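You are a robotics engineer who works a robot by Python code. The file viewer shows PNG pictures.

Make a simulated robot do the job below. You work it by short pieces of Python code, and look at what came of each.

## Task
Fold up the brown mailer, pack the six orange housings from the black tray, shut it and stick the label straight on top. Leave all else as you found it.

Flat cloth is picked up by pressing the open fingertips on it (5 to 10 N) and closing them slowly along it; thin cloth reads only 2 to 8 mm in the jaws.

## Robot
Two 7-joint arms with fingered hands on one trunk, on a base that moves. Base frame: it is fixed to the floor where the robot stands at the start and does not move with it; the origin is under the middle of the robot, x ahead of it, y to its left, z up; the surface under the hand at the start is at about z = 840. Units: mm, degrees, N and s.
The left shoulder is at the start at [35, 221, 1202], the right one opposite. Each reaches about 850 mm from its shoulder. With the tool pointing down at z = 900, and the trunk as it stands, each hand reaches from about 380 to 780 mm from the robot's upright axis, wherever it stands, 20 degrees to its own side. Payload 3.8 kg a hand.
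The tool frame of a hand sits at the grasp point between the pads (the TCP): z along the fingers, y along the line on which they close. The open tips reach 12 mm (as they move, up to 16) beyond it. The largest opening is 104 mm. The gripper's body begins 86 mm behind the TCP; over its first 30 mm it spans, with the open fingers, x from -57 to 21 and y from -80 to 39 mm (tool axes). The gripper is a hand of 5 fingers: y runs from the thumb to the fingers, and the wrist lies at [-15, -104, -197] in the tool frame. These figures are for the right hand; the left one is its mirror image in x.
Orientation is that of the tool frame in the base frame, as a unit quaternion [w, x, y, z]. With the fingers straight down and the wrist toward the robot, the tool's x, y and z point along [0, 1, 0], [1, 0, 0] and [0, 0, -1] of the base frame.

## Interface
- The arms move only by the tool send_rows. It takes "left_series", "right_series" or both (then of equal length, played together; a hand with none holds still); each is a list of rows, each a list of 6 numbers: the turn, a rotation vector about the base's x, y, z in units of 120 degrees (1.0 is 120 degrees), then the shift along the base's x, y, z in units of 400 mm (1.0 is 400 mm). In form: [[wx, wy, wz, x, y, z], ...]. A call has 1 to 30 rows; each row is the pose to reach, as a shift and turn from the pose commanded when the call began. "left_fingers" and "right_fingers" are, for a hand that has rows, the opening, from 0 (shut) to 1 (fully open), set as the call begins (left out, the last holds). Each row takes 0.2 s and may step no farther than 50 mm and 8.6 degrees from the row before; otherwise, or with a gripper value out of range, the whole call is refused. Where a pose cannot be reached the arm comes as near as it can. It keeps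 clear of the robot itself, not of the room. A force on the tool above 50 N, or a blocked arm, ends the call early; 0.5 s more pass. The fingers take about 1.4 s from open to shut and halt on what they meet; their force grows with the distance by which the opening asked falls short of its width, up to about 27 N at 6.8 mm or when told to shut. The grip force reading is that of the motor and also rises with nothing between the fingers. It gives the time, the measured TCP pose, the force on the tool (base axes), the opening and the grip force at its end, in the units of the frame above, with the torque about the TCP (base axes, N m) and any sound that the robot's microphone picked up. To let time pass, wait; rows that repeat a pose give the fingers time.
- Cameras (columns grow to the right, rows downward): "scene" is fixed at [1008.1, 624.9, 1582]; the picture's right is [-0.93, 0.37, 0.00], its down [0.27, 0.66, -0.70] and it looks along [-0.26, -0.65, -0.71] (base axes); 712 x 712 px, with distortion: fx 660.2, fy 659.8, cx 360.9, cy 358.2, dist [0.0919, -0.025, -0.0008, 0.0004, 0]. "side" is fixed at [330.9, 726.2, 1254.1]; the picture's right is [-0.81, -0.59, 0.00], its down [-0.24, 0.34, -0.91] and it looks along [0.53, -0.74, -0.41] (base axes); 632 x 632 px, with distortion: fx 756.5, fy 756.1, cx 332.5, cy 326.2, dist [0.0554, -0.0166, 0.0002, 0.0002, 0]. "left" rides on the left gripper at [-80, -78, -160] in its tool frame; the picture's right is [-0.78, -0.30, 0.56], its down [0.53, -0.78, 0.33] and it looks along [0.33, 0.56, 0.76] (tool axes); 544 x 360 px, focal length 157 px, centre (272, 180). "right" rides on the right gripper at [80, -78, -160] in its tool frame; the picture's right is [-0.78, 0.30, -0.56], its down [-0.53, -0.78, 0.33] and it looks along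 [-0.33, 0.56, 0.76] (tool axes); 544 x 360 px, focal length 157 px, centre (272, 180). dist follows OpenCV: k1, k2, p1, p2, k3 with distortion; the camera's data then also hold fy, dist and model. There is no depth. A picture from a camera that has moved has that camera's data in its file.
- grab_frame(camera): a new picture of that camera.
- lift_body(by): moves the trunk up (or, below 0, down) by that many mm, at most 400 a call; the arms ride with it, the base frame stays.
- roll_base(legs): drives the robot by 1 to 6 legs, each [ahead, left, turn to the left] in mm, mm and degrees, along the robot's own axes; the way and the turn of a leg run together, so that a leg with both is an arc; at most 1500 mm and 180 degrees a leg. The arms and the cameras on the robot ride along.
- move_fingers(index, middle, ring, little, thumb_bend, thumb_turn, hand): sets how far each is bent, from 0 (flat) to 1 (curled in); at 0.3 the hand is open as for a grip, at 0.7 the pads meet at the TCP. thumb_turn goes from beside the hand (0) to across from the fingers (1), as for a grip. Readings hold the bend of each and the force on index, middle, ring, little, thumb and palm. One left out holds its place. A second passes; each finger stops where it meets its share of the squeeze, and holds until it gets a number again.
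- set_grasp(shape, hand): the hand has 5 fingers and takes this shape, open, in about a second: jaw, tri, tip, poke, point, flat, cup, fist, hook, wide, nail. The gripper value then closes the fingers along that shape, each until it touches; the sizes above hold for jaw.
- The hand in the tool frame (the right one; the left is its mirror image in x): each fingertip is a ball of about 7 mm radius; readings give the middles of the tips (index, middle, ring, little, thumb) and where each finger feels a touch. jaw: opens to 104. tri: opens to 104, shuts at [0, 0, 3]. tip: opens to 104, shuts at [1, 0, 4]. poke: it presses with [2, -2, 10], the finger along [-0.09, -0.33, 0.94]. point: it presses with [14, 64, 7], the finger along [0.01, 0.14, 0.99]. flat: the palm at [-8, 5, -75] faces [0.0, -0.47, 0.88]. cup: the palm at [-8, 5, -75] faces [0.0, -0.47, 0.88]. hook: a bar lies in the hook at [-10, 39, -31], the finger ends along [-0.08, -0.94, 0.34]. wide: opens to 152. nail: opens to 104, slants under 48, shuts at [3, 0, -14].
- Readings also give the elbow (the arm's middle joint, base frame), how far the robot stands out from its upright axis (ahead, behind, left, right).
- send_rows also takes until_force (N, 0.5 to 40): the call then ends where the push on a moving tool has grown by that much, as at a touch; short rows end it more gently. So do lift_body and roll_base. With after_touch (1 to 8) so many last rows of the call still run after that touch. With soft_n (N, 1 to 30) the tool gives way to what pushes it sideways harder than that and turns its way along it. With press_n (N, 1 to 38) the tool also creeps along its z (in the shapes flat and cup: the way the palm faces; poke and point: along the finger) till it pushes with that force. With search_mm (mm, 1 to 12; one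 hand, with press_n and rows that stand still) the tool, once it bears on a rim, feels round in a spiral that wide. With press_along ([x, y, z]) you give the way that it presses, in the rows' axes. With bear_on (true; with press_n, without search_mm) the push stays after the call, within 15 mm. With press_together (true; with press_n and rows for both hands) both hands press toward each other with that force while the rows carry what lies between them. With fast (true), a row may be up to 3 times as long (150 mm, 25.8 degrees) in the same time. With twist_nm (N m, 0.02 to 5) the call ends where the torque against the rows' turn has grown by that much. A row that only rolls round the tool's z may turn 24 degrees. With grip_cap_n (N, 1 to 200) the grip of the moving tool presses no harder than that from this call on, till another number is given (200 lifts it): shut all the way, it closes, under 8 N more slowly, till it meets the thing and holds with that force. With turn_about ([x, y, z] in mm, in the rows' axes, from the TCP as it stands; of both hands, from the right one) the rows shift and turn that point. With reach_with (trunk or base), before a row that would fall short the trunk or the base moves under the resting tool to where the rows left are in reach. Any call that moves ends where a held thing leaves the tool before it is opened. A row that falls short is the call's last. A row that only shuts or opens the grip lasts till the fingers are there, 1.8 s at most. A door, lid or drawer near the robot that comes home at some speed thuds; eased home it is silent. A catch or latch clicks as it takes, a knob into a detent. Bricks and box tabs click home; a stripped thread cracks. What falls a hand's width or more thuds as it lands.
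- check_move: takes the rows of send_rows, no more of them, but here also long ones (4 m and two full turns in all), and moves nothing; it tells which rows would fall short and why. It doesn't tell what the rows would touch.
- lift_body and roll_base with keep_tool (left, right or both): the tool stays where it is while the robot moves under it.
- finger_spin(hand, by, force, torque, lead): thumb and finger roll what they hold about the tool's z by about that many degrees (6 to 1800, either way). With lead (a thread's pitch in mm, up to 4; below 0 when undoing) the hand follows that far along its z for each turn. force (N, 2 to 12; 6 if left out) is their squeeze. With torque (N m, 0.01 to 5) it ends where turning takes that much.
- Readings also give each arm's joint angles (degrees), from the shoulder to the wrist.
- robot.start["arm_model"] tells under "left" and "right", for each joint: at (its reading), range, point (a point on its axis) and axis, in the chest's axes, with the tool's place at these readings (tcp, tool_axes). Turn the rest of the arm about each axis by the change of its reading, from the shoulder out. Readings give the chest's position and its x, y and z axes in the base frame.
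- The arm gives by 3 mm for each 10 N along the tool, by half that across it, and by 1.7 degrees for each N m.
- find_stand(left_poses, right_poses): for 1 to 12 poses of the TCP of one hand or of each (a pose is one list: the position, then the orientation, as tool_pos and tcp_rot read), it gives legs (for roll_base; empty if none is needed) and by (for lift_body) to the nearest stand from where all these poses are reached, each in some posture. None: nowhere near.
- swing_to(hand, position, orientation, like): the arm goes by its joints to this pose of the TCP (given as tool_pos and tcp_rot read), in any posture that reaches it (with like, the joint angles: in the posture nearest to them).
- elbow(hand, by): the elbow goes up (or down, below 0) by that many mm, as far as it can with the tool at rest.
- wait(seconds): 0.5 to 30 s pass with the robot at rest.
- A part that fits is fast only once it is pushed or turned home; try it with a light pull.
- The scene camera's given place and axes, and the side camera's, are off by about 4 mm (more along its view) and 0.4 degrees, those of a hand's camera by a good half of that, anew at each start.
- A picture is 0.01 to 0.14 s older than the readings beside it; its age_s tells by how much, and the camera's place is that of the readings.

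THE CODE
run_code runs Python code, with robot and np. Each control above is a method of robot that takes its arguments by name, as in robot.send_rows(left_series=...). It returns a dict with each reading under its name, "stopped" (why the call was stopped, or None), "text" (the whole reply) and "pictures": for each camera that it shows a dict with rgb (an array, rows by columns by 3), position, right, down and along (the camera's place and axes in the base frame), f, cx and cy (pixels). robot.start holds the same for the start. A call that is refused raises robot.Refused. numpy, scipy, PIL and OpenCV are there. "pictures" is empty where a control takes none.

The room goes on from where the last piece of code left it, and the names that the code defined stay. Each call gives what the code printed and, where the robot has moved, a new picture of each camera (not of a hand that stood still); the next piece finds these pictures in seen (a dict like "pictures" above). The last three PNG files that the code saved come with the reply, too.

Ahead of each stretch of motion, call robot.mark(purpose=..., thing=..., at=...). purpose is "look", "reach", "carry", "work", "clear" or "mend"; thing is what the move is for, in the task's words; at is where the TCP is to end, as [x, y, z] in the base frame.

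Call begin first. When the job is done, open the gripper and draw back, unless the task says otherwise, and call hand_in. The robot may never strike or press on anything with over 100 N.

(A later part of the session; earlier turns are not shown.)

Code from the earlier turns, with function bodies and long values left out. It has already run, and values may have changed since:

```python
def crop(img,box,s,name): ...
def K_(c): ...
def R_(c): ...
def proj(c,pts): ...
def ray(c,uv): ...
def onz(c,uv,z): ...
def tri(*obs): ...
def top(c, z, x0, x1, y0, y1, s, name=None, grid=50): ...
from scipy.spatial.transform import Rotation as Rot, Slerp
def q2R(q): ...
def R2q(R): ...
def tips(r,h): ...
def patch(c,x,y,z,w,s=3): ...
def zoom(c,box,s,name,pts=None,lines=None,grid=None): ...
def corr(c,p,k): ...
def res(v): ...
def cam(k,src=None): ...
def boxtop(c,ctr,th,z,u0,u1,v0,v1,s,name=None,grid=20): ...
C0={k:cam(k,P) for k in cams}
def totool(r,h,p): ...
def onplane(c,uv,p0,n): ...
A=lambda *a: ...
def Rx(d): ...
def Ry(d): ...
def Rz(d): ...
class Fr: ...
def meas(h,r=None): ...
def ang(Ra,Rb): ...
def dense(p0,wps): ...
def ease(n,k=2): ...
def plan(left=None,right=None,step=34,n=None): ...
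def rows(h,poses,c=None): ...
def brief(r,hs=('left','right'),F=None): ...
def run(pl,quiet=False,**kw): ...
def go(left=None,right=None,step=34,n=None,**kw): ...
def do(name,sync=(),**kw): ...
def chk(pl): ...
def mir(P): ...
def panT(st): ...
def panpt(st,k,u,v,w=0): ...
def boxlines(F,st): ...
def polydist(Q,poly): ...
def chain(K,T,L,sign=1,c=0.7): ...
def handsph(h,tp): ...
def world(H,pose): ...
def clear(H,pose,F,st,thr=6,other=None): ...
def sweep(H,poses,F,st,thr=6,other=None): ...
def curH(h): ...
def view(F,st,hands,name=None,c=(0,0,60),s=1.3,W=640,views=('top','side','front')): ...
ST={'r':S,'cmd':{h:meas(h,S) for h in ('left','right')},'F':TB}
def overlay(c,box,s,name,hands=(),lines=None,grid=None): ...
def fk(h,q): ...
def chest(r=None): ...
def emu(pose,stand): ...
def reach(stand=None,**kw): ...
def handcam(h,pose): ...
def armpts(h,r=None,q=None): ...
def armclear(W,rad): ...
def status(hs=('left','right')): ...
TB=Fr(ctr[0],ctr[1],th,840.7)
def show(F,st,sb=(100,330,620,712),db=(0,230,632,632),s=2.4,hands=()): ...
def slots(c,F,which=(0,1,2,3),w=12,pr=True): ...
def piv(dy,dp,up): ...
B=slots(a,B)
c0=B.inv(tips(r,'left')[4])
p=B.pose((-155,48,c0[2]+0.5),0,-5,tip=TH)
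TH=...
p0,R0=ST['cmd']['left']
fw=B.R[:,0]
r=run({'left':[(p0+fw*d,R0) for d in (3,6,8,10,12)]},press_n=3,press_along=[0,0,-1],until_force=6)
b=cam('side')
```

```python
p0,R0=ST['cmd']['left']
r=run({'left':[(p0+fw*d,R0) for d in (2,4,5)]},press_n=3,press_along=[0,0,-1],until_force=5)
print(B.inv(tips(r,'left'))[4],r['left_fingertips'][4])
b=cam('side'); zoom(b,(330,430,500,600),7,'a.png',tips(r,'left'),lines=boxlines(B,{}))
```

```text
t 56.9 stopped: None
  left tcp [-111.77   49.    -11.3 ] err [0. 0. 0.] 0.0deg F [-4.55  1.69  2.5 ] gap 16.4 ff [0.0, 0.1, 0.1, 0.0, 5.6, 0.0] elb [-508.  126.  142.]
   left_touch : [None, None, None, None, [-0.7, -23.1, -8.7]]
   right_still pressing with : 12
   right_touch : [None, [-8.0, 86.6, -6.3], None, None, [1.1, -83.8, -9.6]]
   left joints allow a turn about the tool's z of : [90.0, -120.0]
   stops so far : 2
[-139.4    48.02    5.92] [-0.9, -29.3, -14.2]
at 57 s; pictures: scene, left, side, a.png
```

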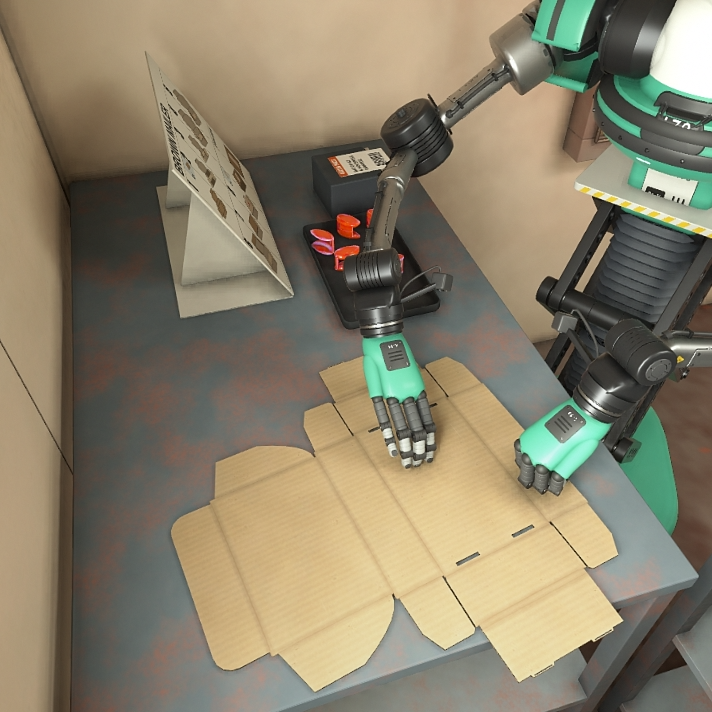

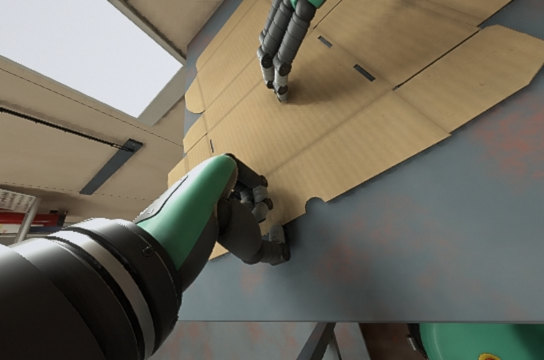

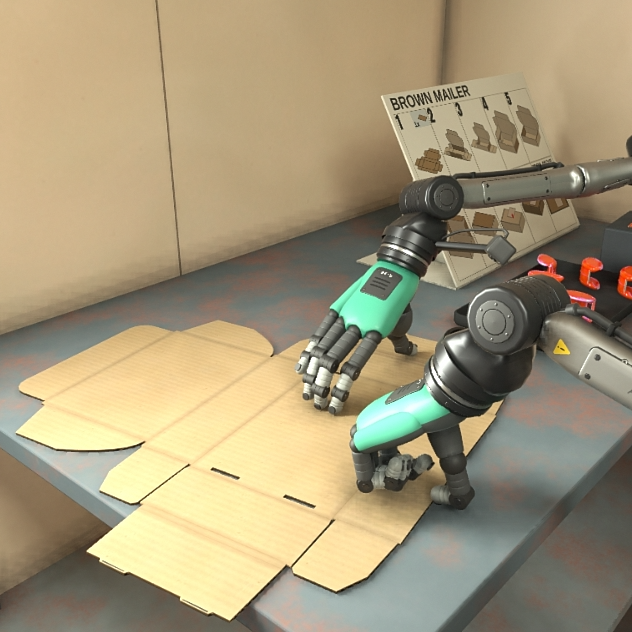

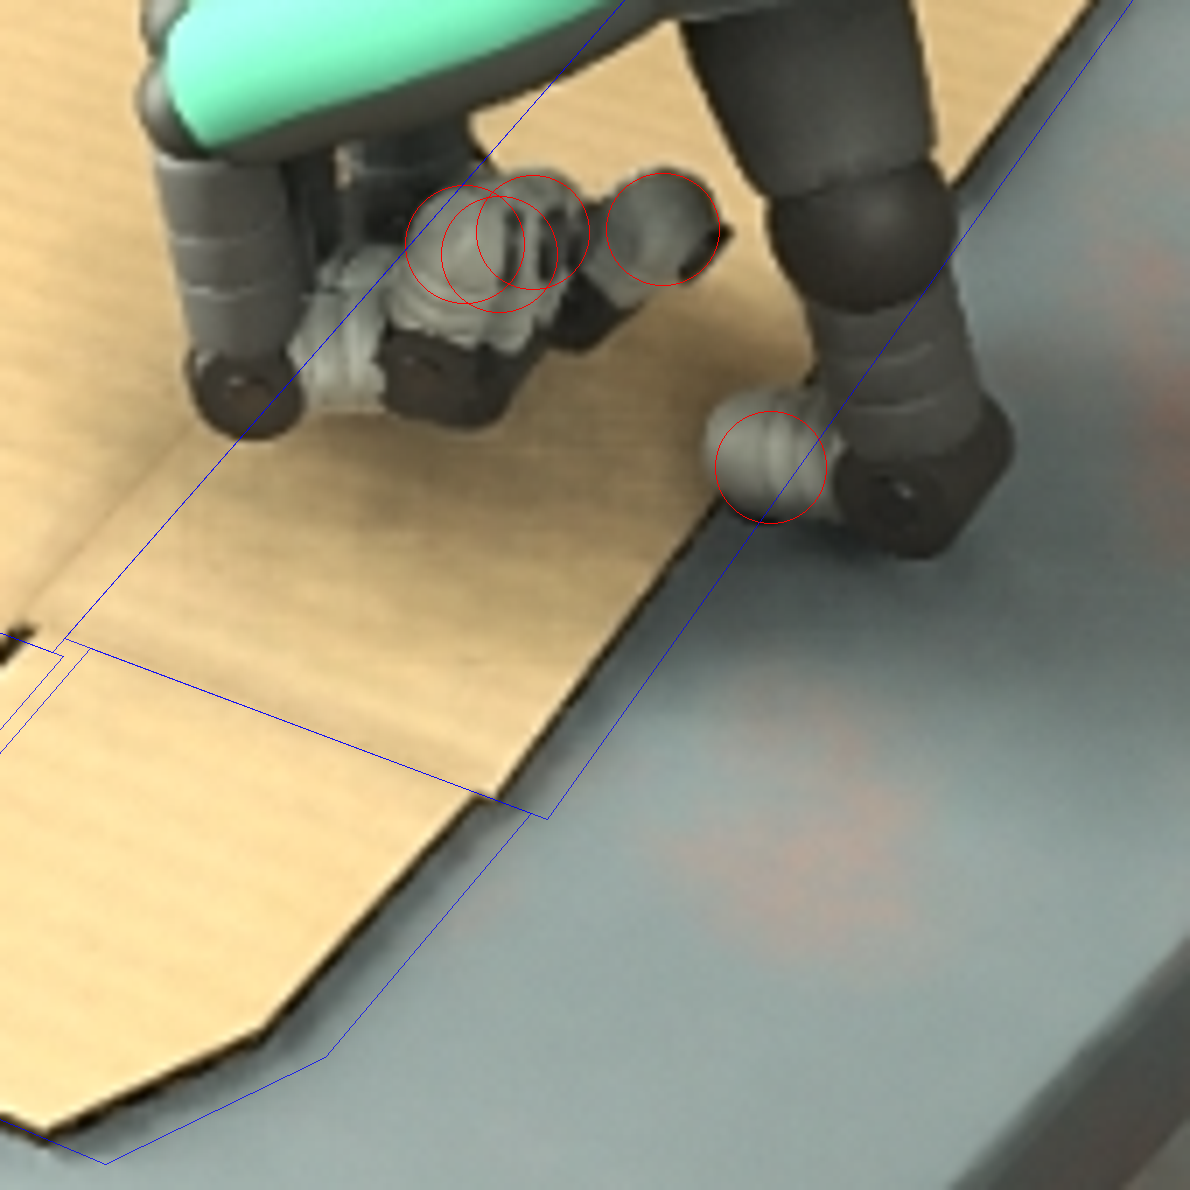

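```python
p0,R0=ST['cmd']['left']
robot.mark(purpose='work',thing='brown mailer: fold the front wall up',at=list(p0+A(0,0,16)))
r=run({'left':[(p0+fw*(0.3+w*w/127)+A(0,0,w),R0) for w in (2,4,7,11,15)]})
print(B.inv(tips(r,'left'))[4],r['left_fingertips'][4])
B=slots(cam('scene'),B,which=(0,1)); print(B)
b=cam('side'); zoom(b,(300,400,520,600),6,'a.png',tips(r,'left'),lines=boxlines(B,{}))
```

```text
t 58.4 stopped: None
  left tcp [-108.81   49.4     3.9 ] err [0.89 0.39 0.2 ] 0.1deg F [-0.7   0.07 -0.1 ] gap 15.6 ff [0.0, 0.0, 0.1, 0.0, 0.0, 0.0] elb [-507.  128.  144.]
   right_still pressing with : 12
   right_touch : [None, [-7.9, 86.7, -7.2], None, None, [1.2, -84.2, -9.8]]
   left joints allow a turn about the tool's z of : [90.0, -120.0]
   stops so far : 2
[-135.16   48.39   21.04] [-0.9, -28.0, -14.3]
slots [[46.0, 111.1], [-35.2, 112.1]]
Fr(717.1,199.1,5.33,840.7)
at 58 s; pictures: scene, left, side, a.png
```

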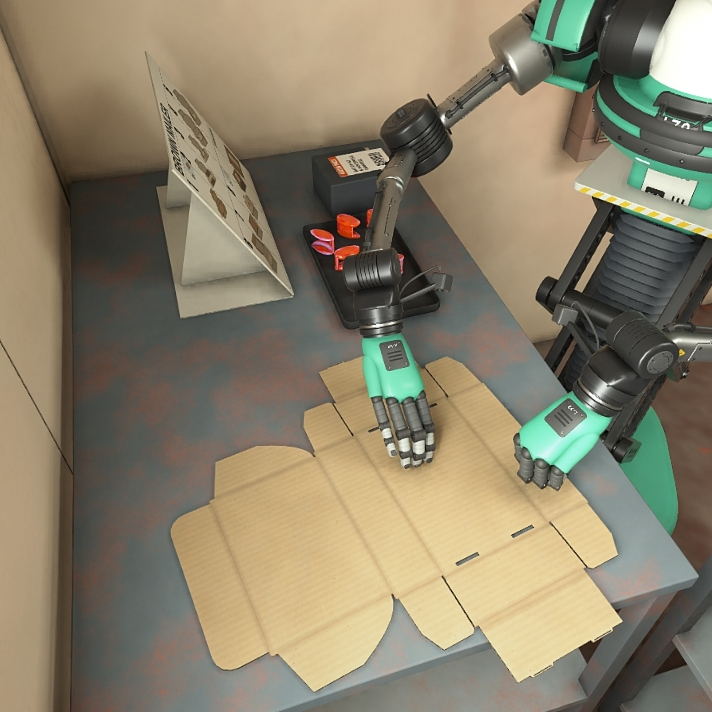

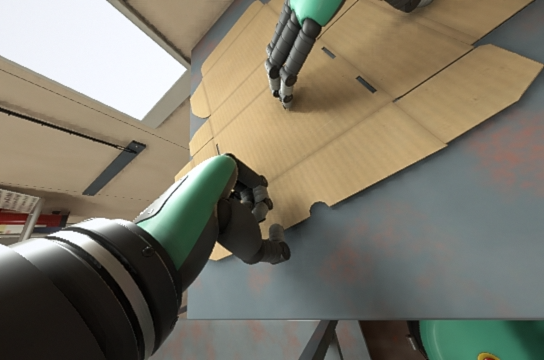

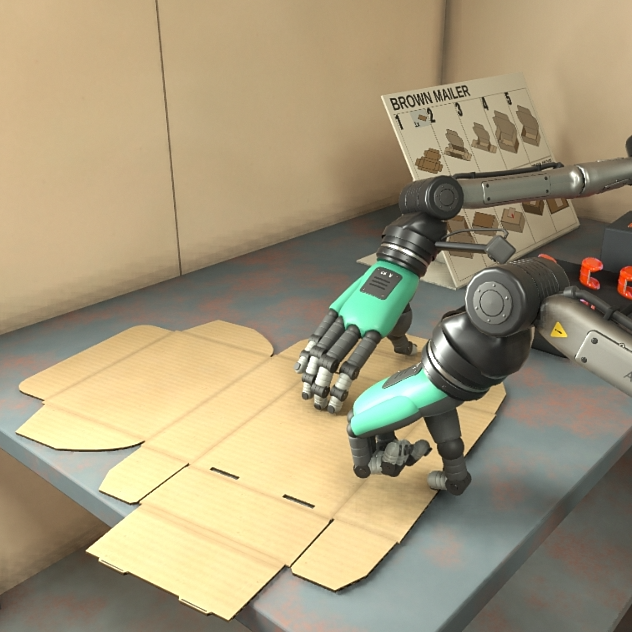

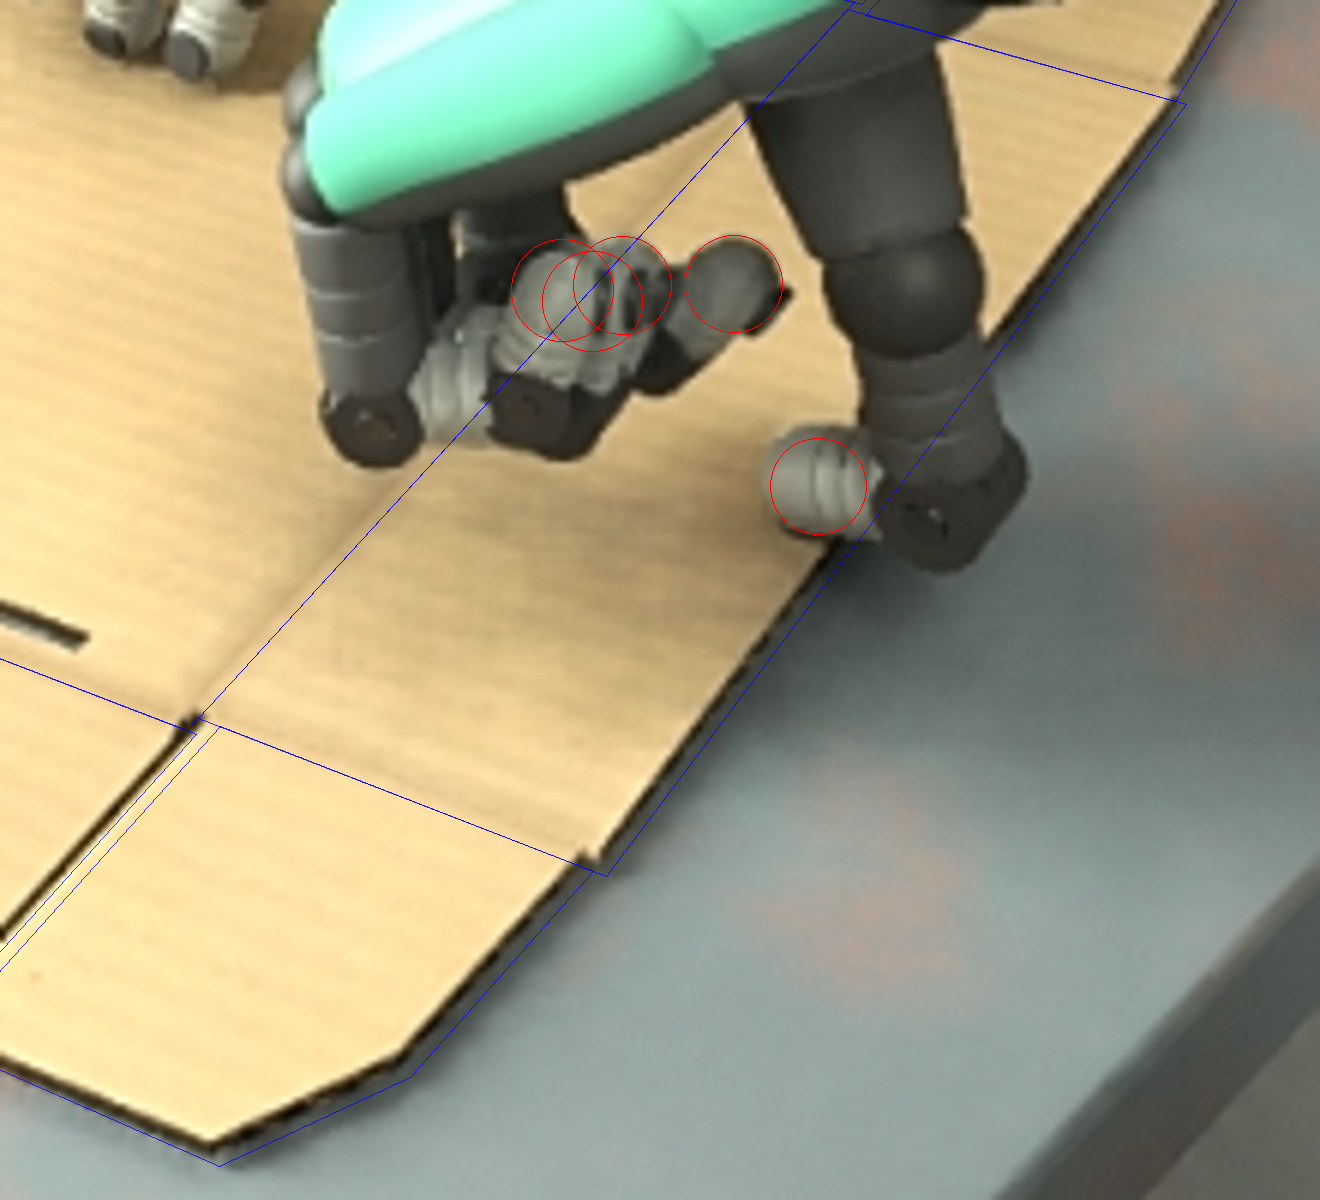

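```python
ZB=843.7
B=slots(cam('scene'),B,which=(0,1)); print(B,TB.inv(B.o),B.th-TB.th); ST['F']=B
b0=TB.inv(B.o); B2=TB.sub(-162,b0[1]-3,B.th-TB.th)
TH=A(ST['r']['left_fingertips'][4])
wait_=B2.pose((-166,92,-10),15,25,tip=TH)
pl=plan(left=[B2.pose((-110,80,42),8,12,tip=TH),B2.pose((-165,92,22),15,25,tip=TH),wait_],step=26)
chk(pl); sweep(curH('left'),pl['left'],B,{},thr=8,other=(curH('right'),meas('right')))
robot.mark(purpose='mend',thing='brown mailer: front wall, from below the bench edge',at=list(wait_[0]))
r=run(pl); status(['left'])
p0,R0=meas('right'); ST['cmd']['right']=(p0,R0); ti=A(7,83,-8); pi_=p0+R0@ti
Rr=Rot.from_rotvec(R0[:,1]*np.radians(-14)).as_matrix(); R1=Rr@R0@Rx(0.8)
print('x-axis z before/after',R0[2,0],R1[2,0])
tgt=(pi_-R1@ti,R1); print(B.inv(A(r['right_fingertips'])@R1.T+tgt[0]))
```

```text
slots [[41.1, 112.1], [-40.0, 112.1]]
Fr(717.6,199.6,5.34,840.7) [-55.17  35.46   0.  ] 10.172187191995977
check: every row is in reach
left fingertips at the last pose, as now bent (base frame): [[439.0, 278.0, 863.0], [443.0, 293.0, 871.0], [432.0, 306.0, 877.0], [424.0, 315.0, 883.0], [438.0, 281.0, 832.0]]
near: {}
t 60.8 stopped: None
  left tcp [-240.62  116.92  -10.4 ] err [0.94 0.   0.73] 0.2deg F [ 0.24  0.38 -0.6 ] gap 15.6 ff [0.0, 0.1, 0.1, 0.0, 0.0, 0.1] elb [-746.  115.  128.]
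   right_still pressing with : 12
   right_touch : [None, [-6.8, 87.3, -6.4], None, None, [0.6, -84.6, -10.4]]
   left joints allow a turn about the tool's z of : [40.0, -50.0]
   stops so far : 2
  left q [-11.3, 38.1, -14.4, 123.5, -2.1, -38.4, 37.3] {}
x-axis z before/after -0.09383653532790705 -0.3318542401722153
[[   8.29  -34.67    8.69]
 [  25.27  -35.11   13.28]
 [  38.38  -35.1    22.01]
 [  48.81  -42.67   48.46]
 [  -3.61 -199.33   11.53]]
at 61 s; pictures: scene, left, side
```

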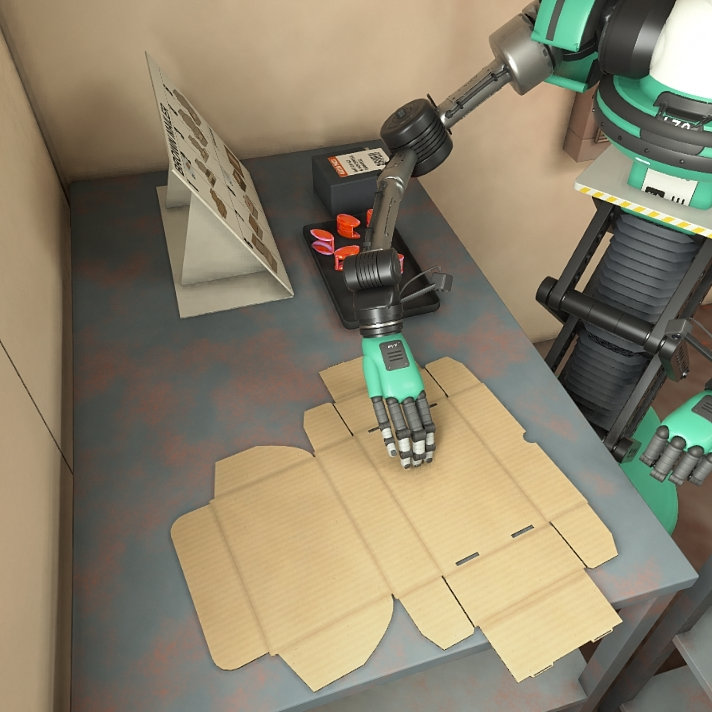

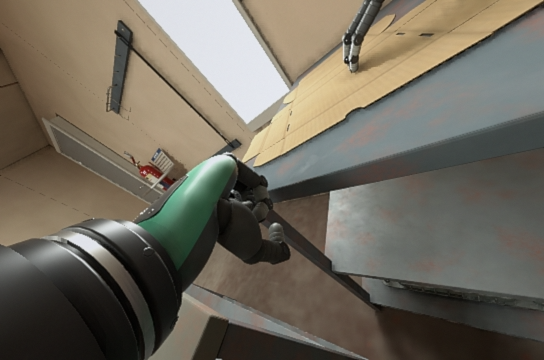

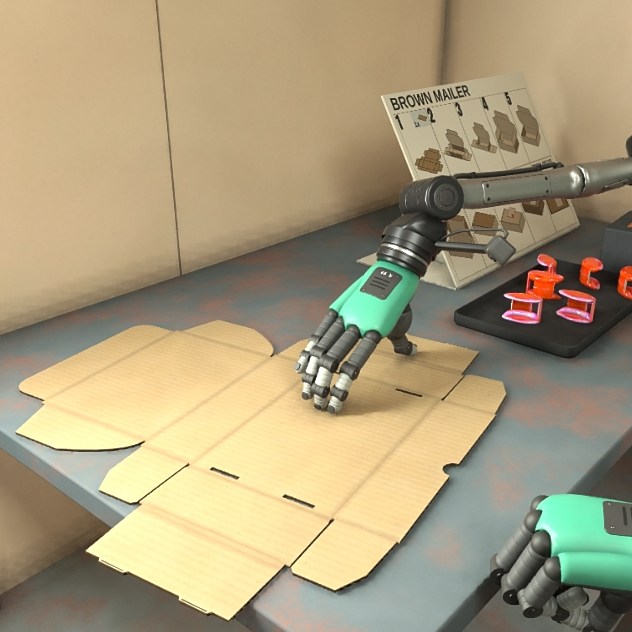

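```python
TRAYV={'side':cam('side'),'scene0':C0['scene']}
pl=plan(right=[tgt],n=3); pl['right'].append(tgt)
robot.mark(purpose='carry',thing='brown mailer: front wall over the bench edge',at=list(tgt[0]+B2.o-B.o))
r=run(pl,press_n=11,bear_on=True)
ff=r['right_finger forces']
if ff[1]<1.0 and ff[0]>3:
    p0,R0=ST['cmd']['right']; d=B2.o-B.o
    ST['F']=B2
    r=run({'right':[(p0+d*t,R0) for t in ease(12)]},press_n=11,bear_on=True); status(['right'])
    a,b=show(B2,{},sb=(200,330,712,712))
    boxtop(a,B2.o,B2.th,ZB,-170,360,-270,270,2,'c.png')
```

```text
t 62.1 stopped: None
  right tcp [   8.69 -117.09   -5.6 ] err [0. 0. 0.] 0.0deg F [ 0.68 -1.37 11.1 ] gap 151.0 ff [5.1, 1.3, 0.0, 0.0, 4.4, 0.0] elb [-226. -497.  205.]
   right_still pressing with : 11
   right_touch : [[8.1, 86.5, -10.2], [-6.1, 86.1, -5.3], None, None, [0.5, -83.6, -10.8]]
   right joints allow a turn about the tool's z of : [170.0, -80.0]
   stops so far : 2
at 62 s; pictures: scene, right, side
```

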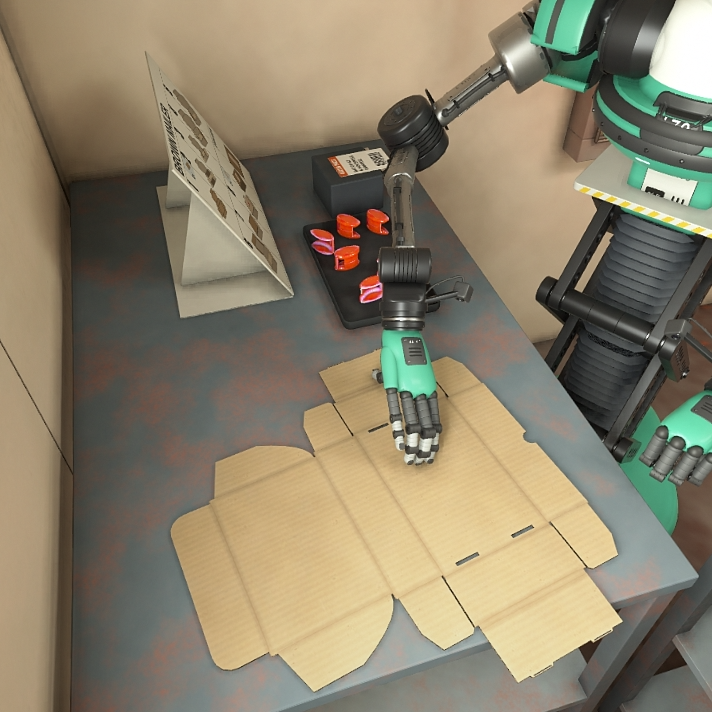

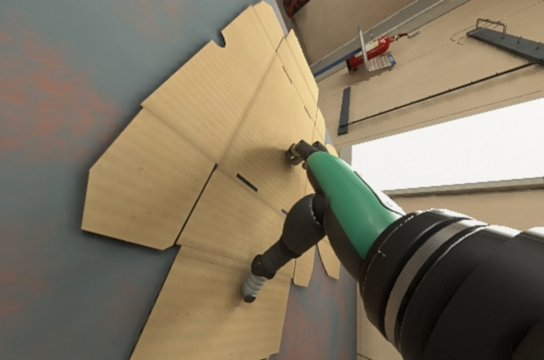

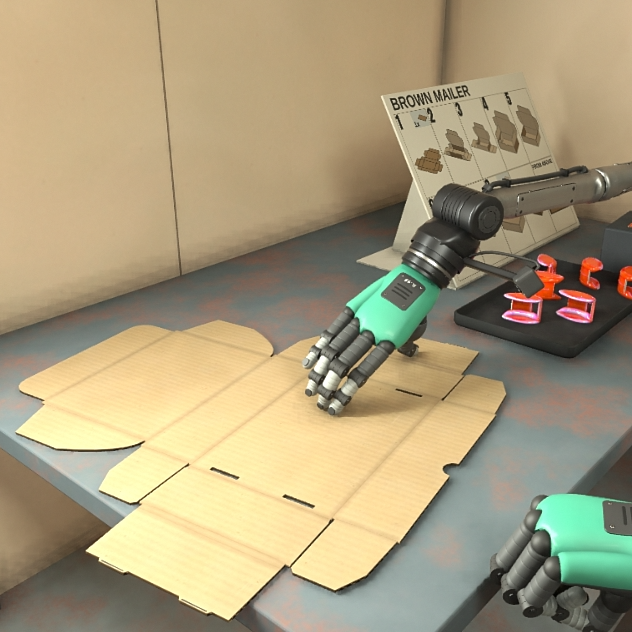

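```python
p0,R0=ST['cmd']['right']; d=B2.o-B.o
ST['F']=B2
r=run({'right':[(p0+d*t,R0) for t in ease(12)]},press_n=11,bear_on=True); status(['right'])
a,b=show(B2,{},sb=(200,330,712,712))
boxtop(a,B2.o,B2.th,ZB,-170,360,-270,270,2,'c.png')
```

```text
t 65.0 stopped: None
  right tcp [  14.3  -117.23   -6.7 ] err [0. 0. 0.] 0.0deg F [ 6.37 -0.6  20.6 ] gap 151.9 ff [11.6, 0.0, 0.1, 0.0, 9.0, 0.0] elb [-144. -538.  185.]
   right_still pressing with : 11
   right_touch : [[8.5, 87.2, -11.0], None, None, None, [1.1, -84.8, -10.9]]
   right joints allow a turn about the tool's z of : [140.0, -180.0]
   stops so far : 2
  right q [45.7, 37.7, -60.8, 103.1, 39.3, -52.8, -9.2] {'disp': 57}
at 65 s; pictures: scene, right, side, a.png, b.png, c.png
```

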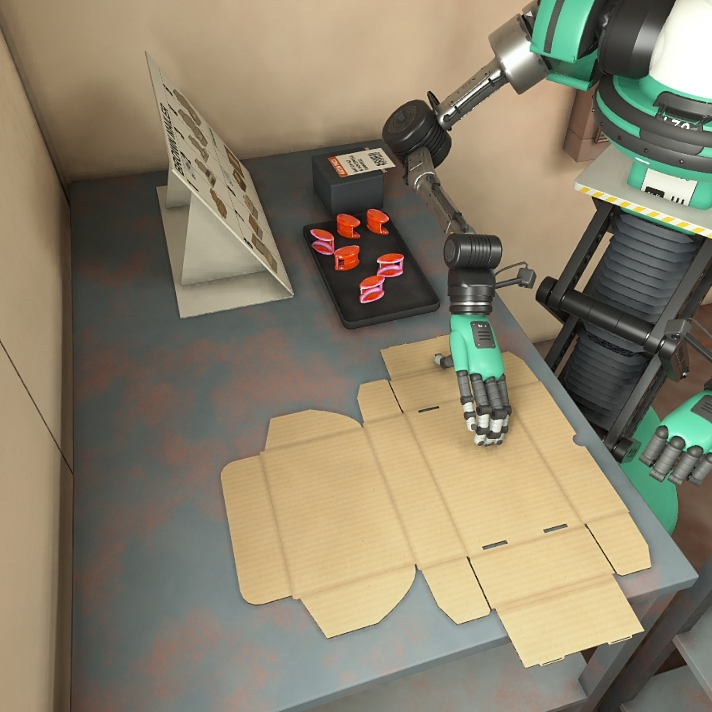

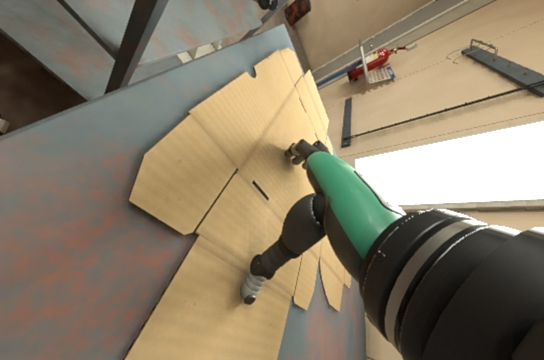

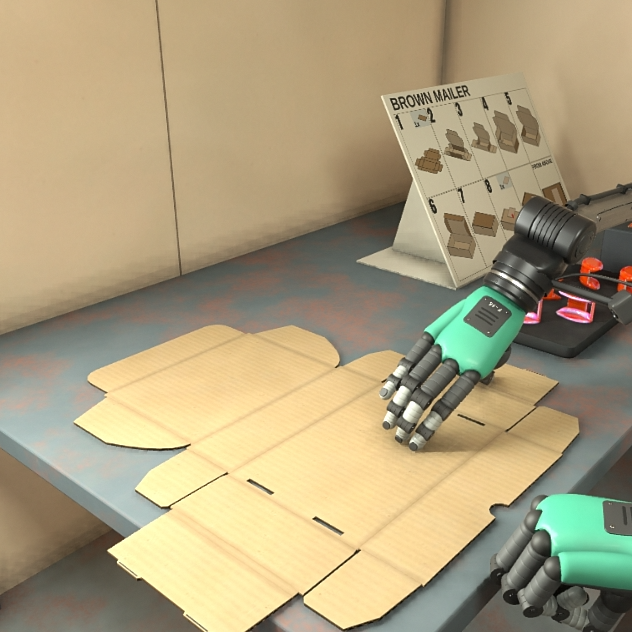

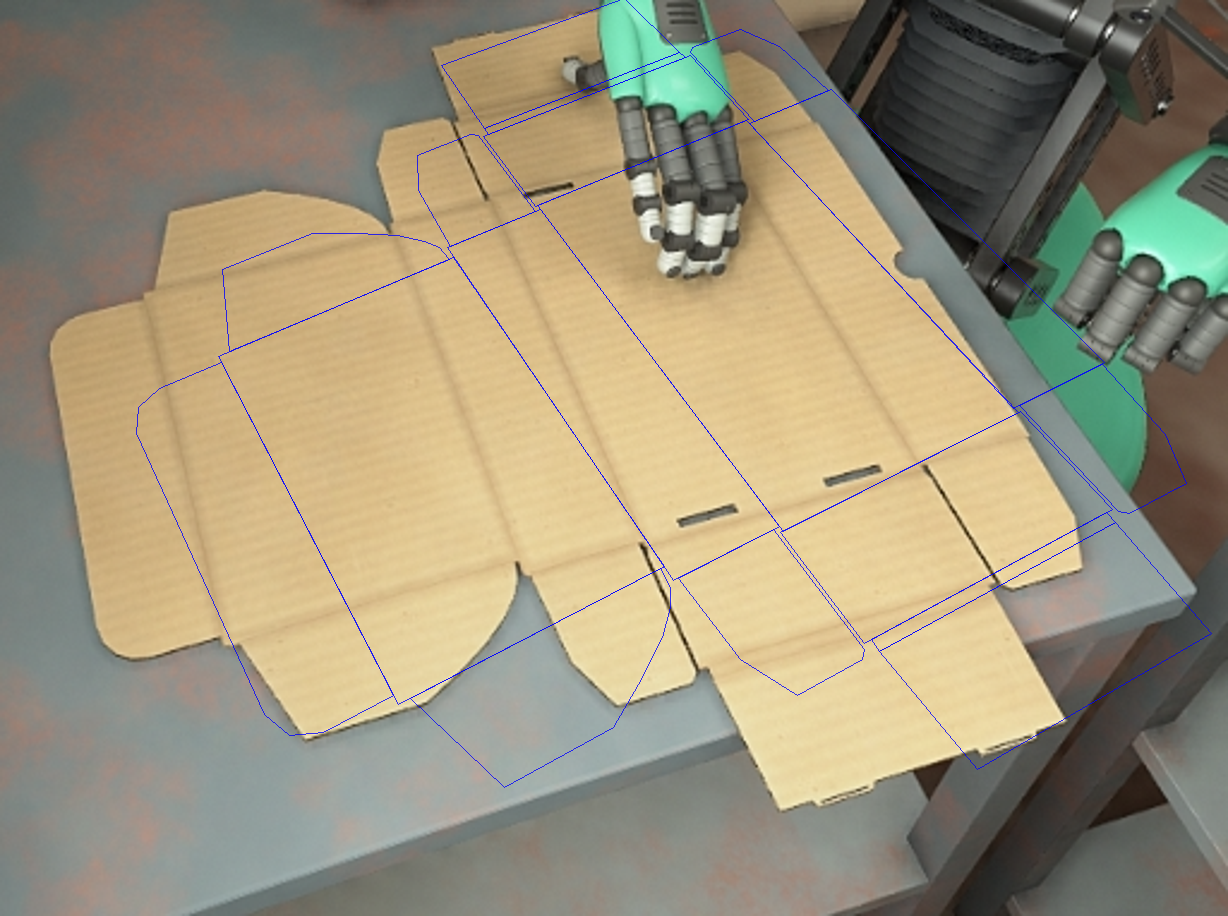

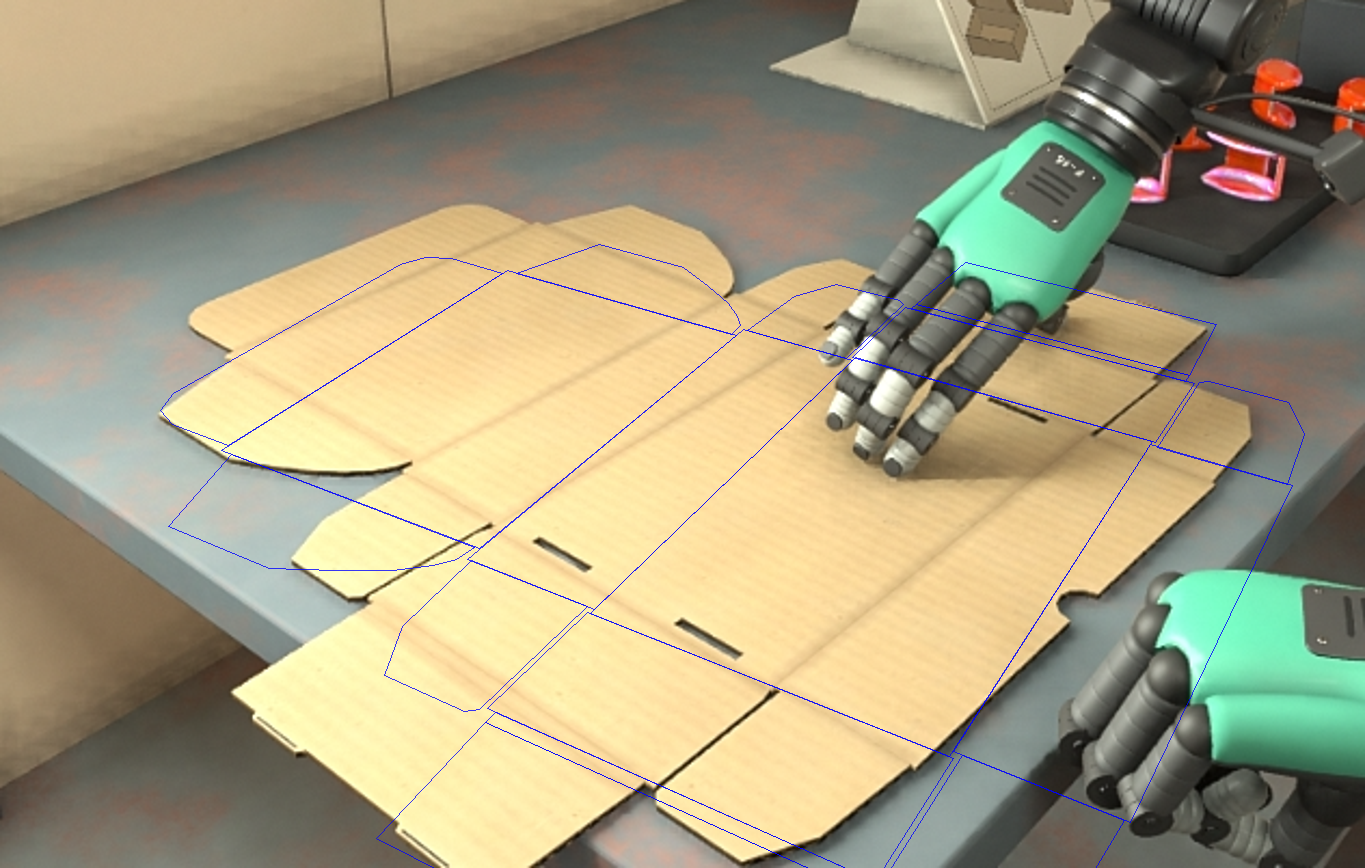

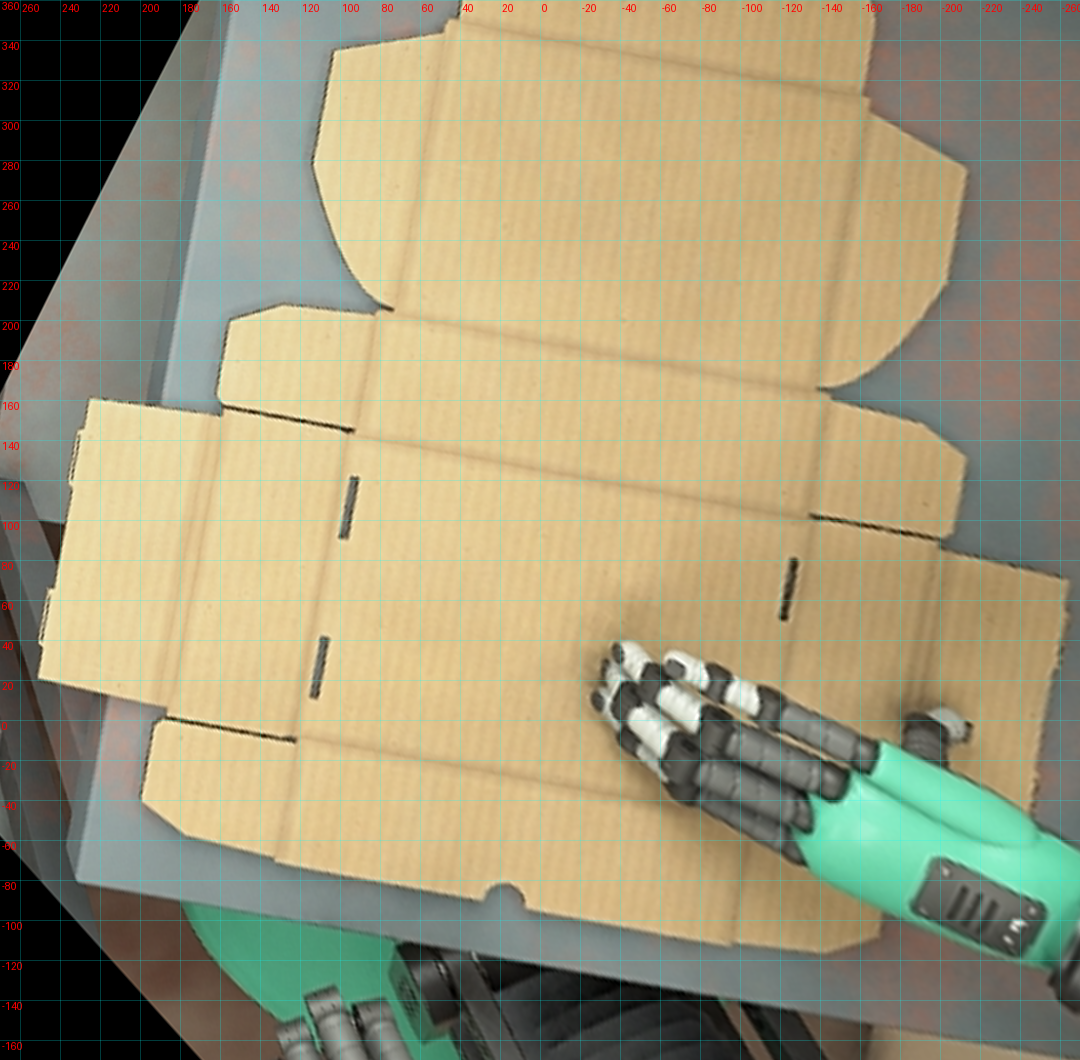

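```python
a=cam('scene'); TRAYV['scene1']=a
B=slots(a,TB.sub(-110,33,0)); B=slots(a,B); print(B,TB.inv(B.o),B.th-TB.th); ST['F']=B
p0,R0=meas('right'); ST['cmd']['right']=(p0-A(0,0,6),R0)
hov=B.pose((12,-125,8),84,-6,-3)
pl=plan(right=[(p0+A(0,0,8),R0),hov],step=20); sweep(curH('right'),pl['right'][1:],B,{},thr=3)
robot.mark(purpose='mend',thing='brown mailer: hold with flat pads',at=list(hov[0]))
r=run(pl,right_fingers=1.0)
ST['cmd']['right']=meas('right')
if not r['stopped']:
    r=do('move_fingers',hand='right',index=0.0,middle=0.0,ring=0.0); print(r['right_fingertips'],r['right_bend']); print(B.inv(tips(r,'right')))
```

```text
slots [[35.6, 112.3], [-45.4, 112.9], [34.4, -111.3]]
slots [[40.5, 111.7], [-40.6, 111.8], [40.7, -111.9]]
Fr(657.1,203.1,-5.22,840.7) [-115.66   33.84    0.  ] -0.3860321587703748
near: {}
t 67.1 stopped: None
  right tcp [   7.59 -125.38    5.8 ] err [-4.41 -0.38 -2.2 ] 0.9deg F [-1.1  -1.11  4.4 ] gap 151.2 ff [0.6, 4.0, 0.1, 0.0, 0.0, 0.0] elb [ -77. -525.  190.]
   right_touch : [[5.0, 82.2, -6.9], [-5.5, 88.2, -7.6], None, None, None]
   right joints allow a turn about the tool's z of : [110.0, -90.0]
   stops so far : 2
[[10.1, 95.7, -27.2], [-10.5, 93.0, -12.5], [-32.5, 96.1, -22.6], [-46.1, 77.7, -38.0], [-0.2, -83.2, -14.5]] [0.0, 0.1, 0.02, 0.0, 0.0, 1.0]
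[[   8.31  -27.87   20.82]
 [  29.06  -34.12    7.47]
 [  50.88  -31.95   18.18]
 [  62.07  -49.65   36.12]
 [   1.6  -207.23   28.35]]
at 68 s; pictures: scene, right, side
```

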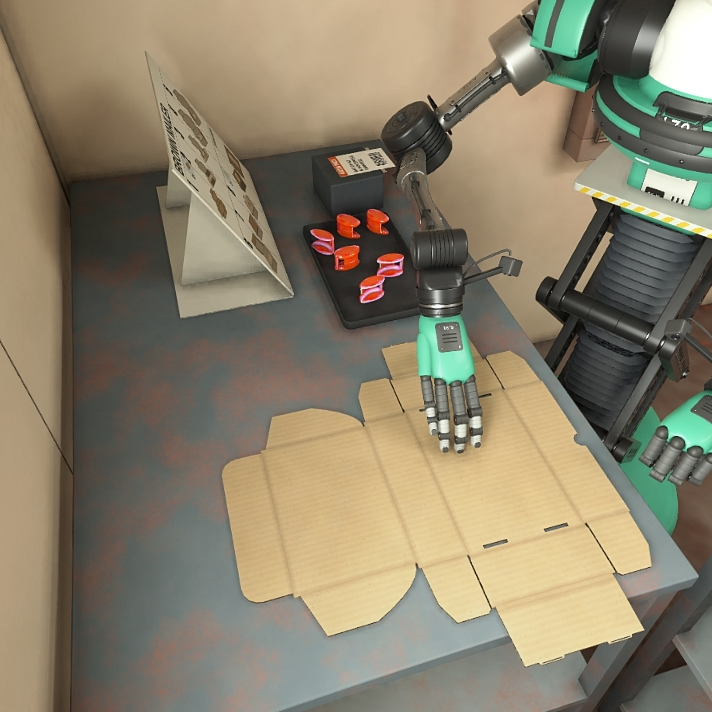

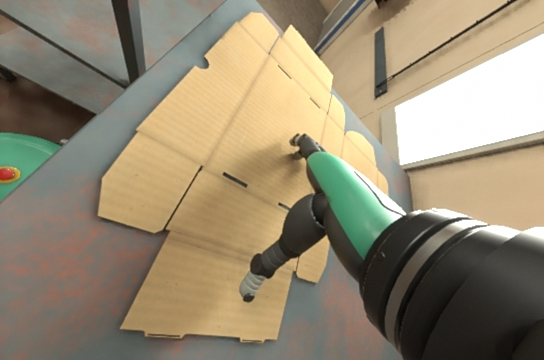

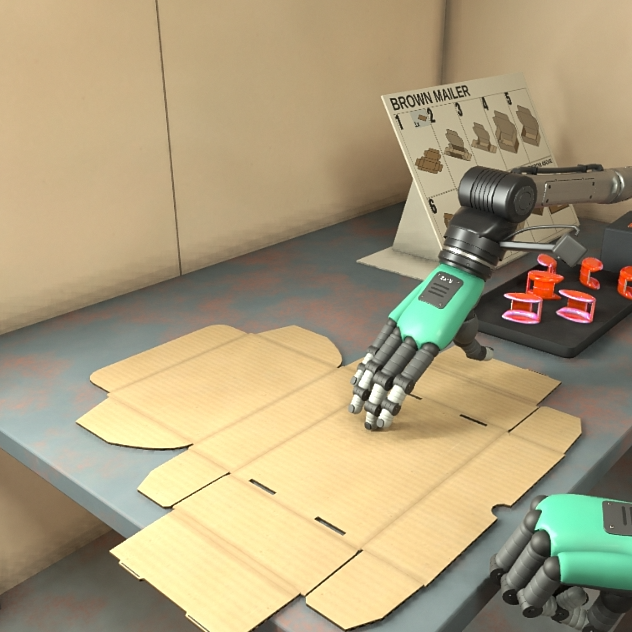

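```python
g=robot.grab_frame(camera='side'); print(g.keys()); 
print(robot.check_move(right_series=[[0,0,0,0,0,0]])['text'])
print(tips(ST['r'],'right').round())
zoom(cam('side'),(320,320,520,460),7,'a.png')
```

```text
dict_keys(['stopped', 'text', 'taken', 'pictures'])
every row is in reach
right fingertips at the last pose, as now bent (base frame): [[662.0, 175.0, 857.0], [681.0, 166.0, 843.0], [704.0, 166.0, 855.0], [713.0, 148.0, 872.0], [638.0, -3.0, 868.0]]
[[663. 175. 862.]
 [683. 166. 848.]
 [705. 167. 859.]
 [714. 148. 877.]
 [640.  -3. 869.]]
at 68 s; pictures: scene, side, a.png
```

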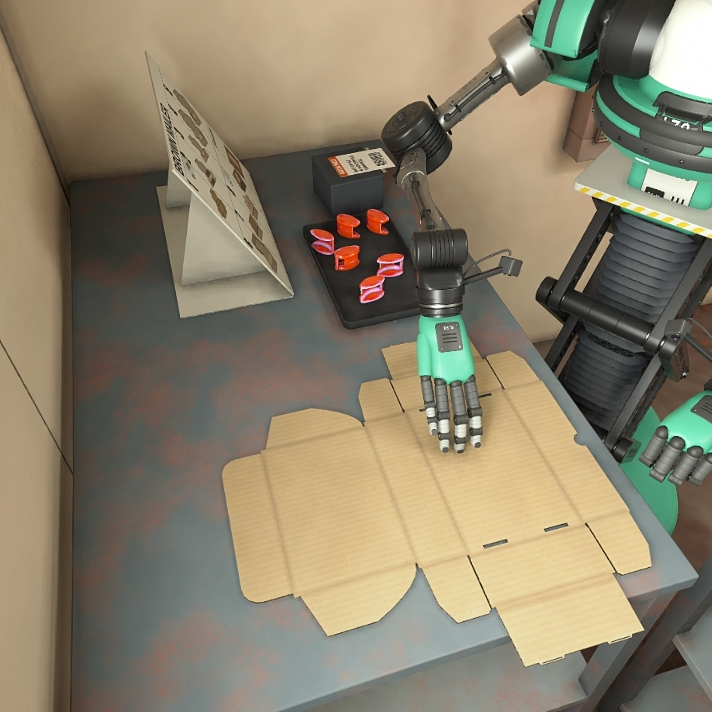

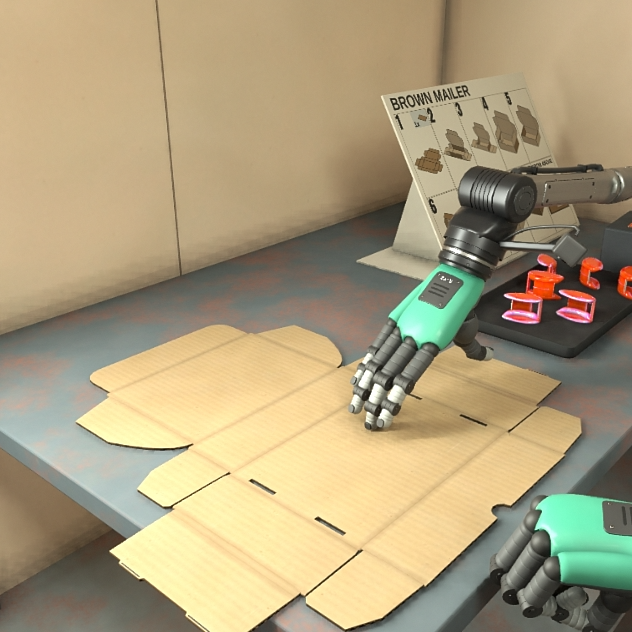

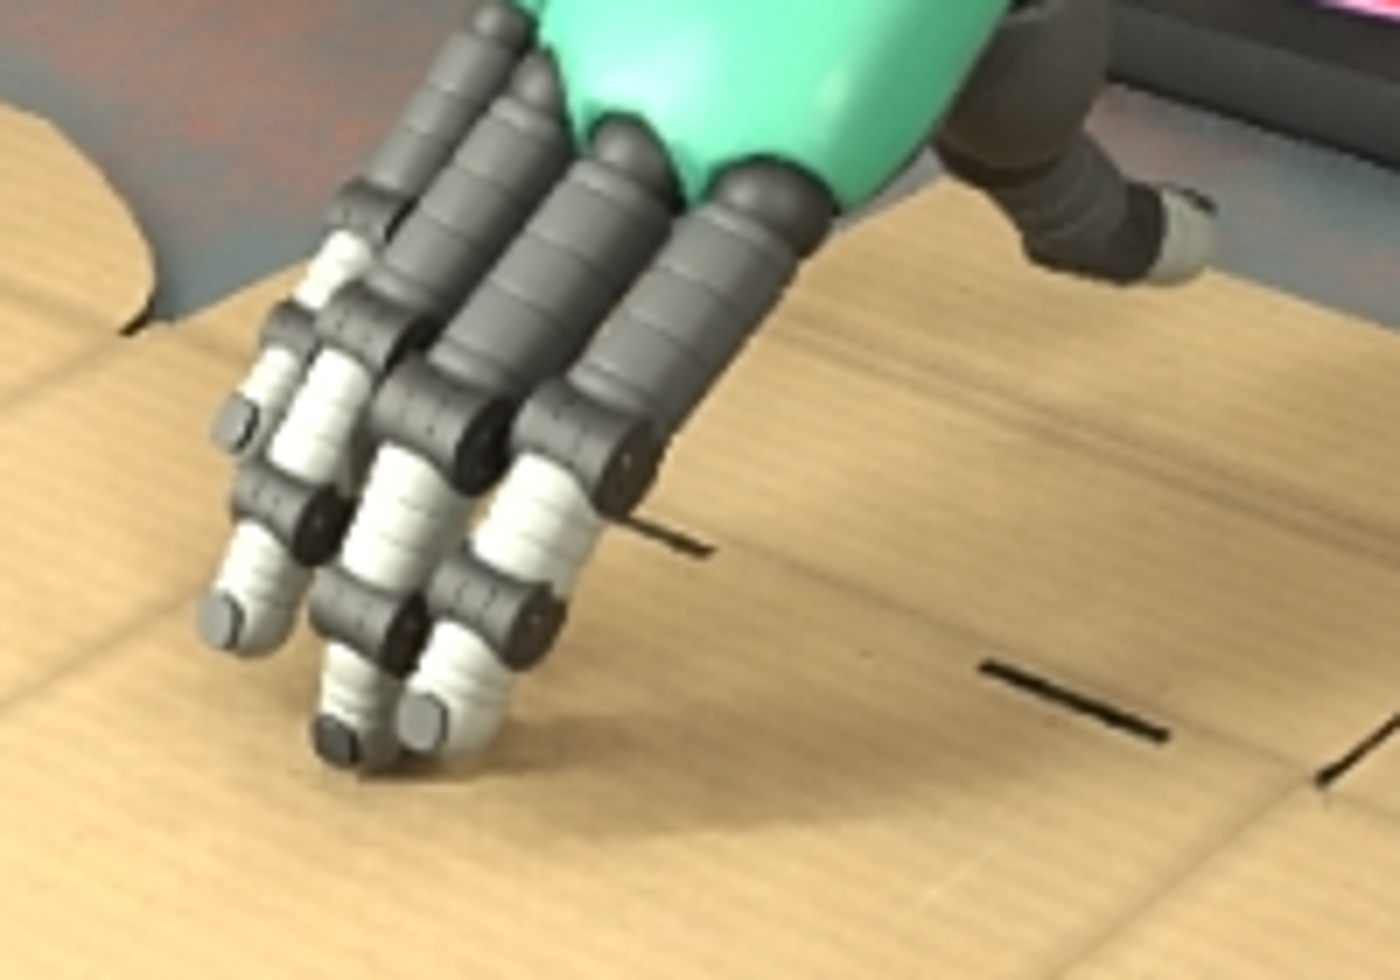

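```python
import re, ast
def truecmd(h):
    t=robot.check_move(**{h+'_series':[[0,0,0,0,0,0]]})['text']
    Wt=A(ast.literal_eval(re.search(h+r' fingertips at the last pose.*?(\[\[.*?\]\])',t).group(1)))
    p,R=meas(h); M=tips(ST['r'],h); d=Wt-M; c=M.mean(0)
    tq=A(ST['r'][h+'_wrist_torque']); w0=-np.radians(1.7)*tq
    rowsA=[];rb=[]
    for m,dd in zip(M,d):
        x=m-c; rowsA.append(np.hstack([np.eye(3),-np.array([[0,-x[2],x[1]],[x[2],0,-x[0]],[-x[1],x[0],0]])])/0.5); rb.append(dd/0.5)
    rowsA.append(np.hstack([np.zeros((3,3)),np.eye(3)])/0.006); rb.append(w0/0.006)
    s=np.linalg.lstsq(np.vstack(rowsA),np.concatenate(rb),rcond=None)[0]
    dR=Rot.from_rotvec(s[3:]).as_matrix(); ST['cmd'][h]=(c+s[:3]+dR@(p-c),dR@R); return ST['cmd'][h]
p0,R0=truecmd('right'); print((p0-meas('right')[0])@B.R,ang(R0,meas('right')[1]))
up=B.pose((10,-125,8),84,-2,-3); dn=B.pose((10,-125,-8.5),84,-4.6,-3)
r=run({'right':[up,up,B.pose((10,-125,-1),84,-3.5,-3),dn]}); print(r['right_fingertips'],B.inv(tips(r,'right')))
if not r['stopped']:
    r=run({'right':[dn]*4},press_n=10,bear_on=True,press_along=[0,0,-1]); print(B.inv(tips(r,'right')))
```

```text
[-1.69 -0.38 -2.73] 1.1391477622556756
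t 69.7 stopped: None
  right tcp [   9.08 -124.04   -6.5 ] err [-0.92  0.96  2.  ] 1.3deg F [-0.45 -1.65  4.8 ] gap 165.1 ff [0.0, 5.1, 0.1, 0.0, 0.1, 0.0] elb [ -85. -534.  187.]
   right_touch : [None, [-10.8, 105.3, -14.0], None, None, None]
   right joints allow a turn about the tool's z of : [130.0, -90.0]
   stops so far : 2
[[12.7, 97.0, -25.4], [-10.7, 105.4, -19.2], [-32.8, 97.8, -23.9], [-46.1, 77.7, -38.0], [-0.2, -83.2, -14.5]] [[   4.8   -24.84   12.4 ]
 [  29.18  -19.13    6.98]
 [  50.18  -28.49   13.3 ]
 [  60.74  -48.82   29.26]
 [   0.39 -205.78   12.88]]
t 71.0 stopped: None
  right tcp [   9.21 -122.22   -8.8 ] err [0. 0. 0.] 0.0deg F [-0.86  0.62  6.5 ] gap 165.1 ff [0.0, 6.6, 0.1, 0.1, 0.0, 0.0] elb [ -84. -532.  184.]
   left_mean force : [-0.03, 0.11, -0.06]
   right_mean force : [-0.15, -1.41, 5.78]
   right_still pressing with : 10
   right_touch : [None, [-10.8, 107.5, -16.5], None, None, None]
   right joints allow a turn about the tool's z of : [140.0, -90.0]
   stops so far : 2
[[   5.07  -23.13   10.69]
 [  31.13  -15.88    7.25]
 [  50.44  -26.86   11.66]
 [  60.94  -47.31   27.52]
 [   0.34 -204.06   10.07]]
at 71 s; pictures: scene, right, side
```

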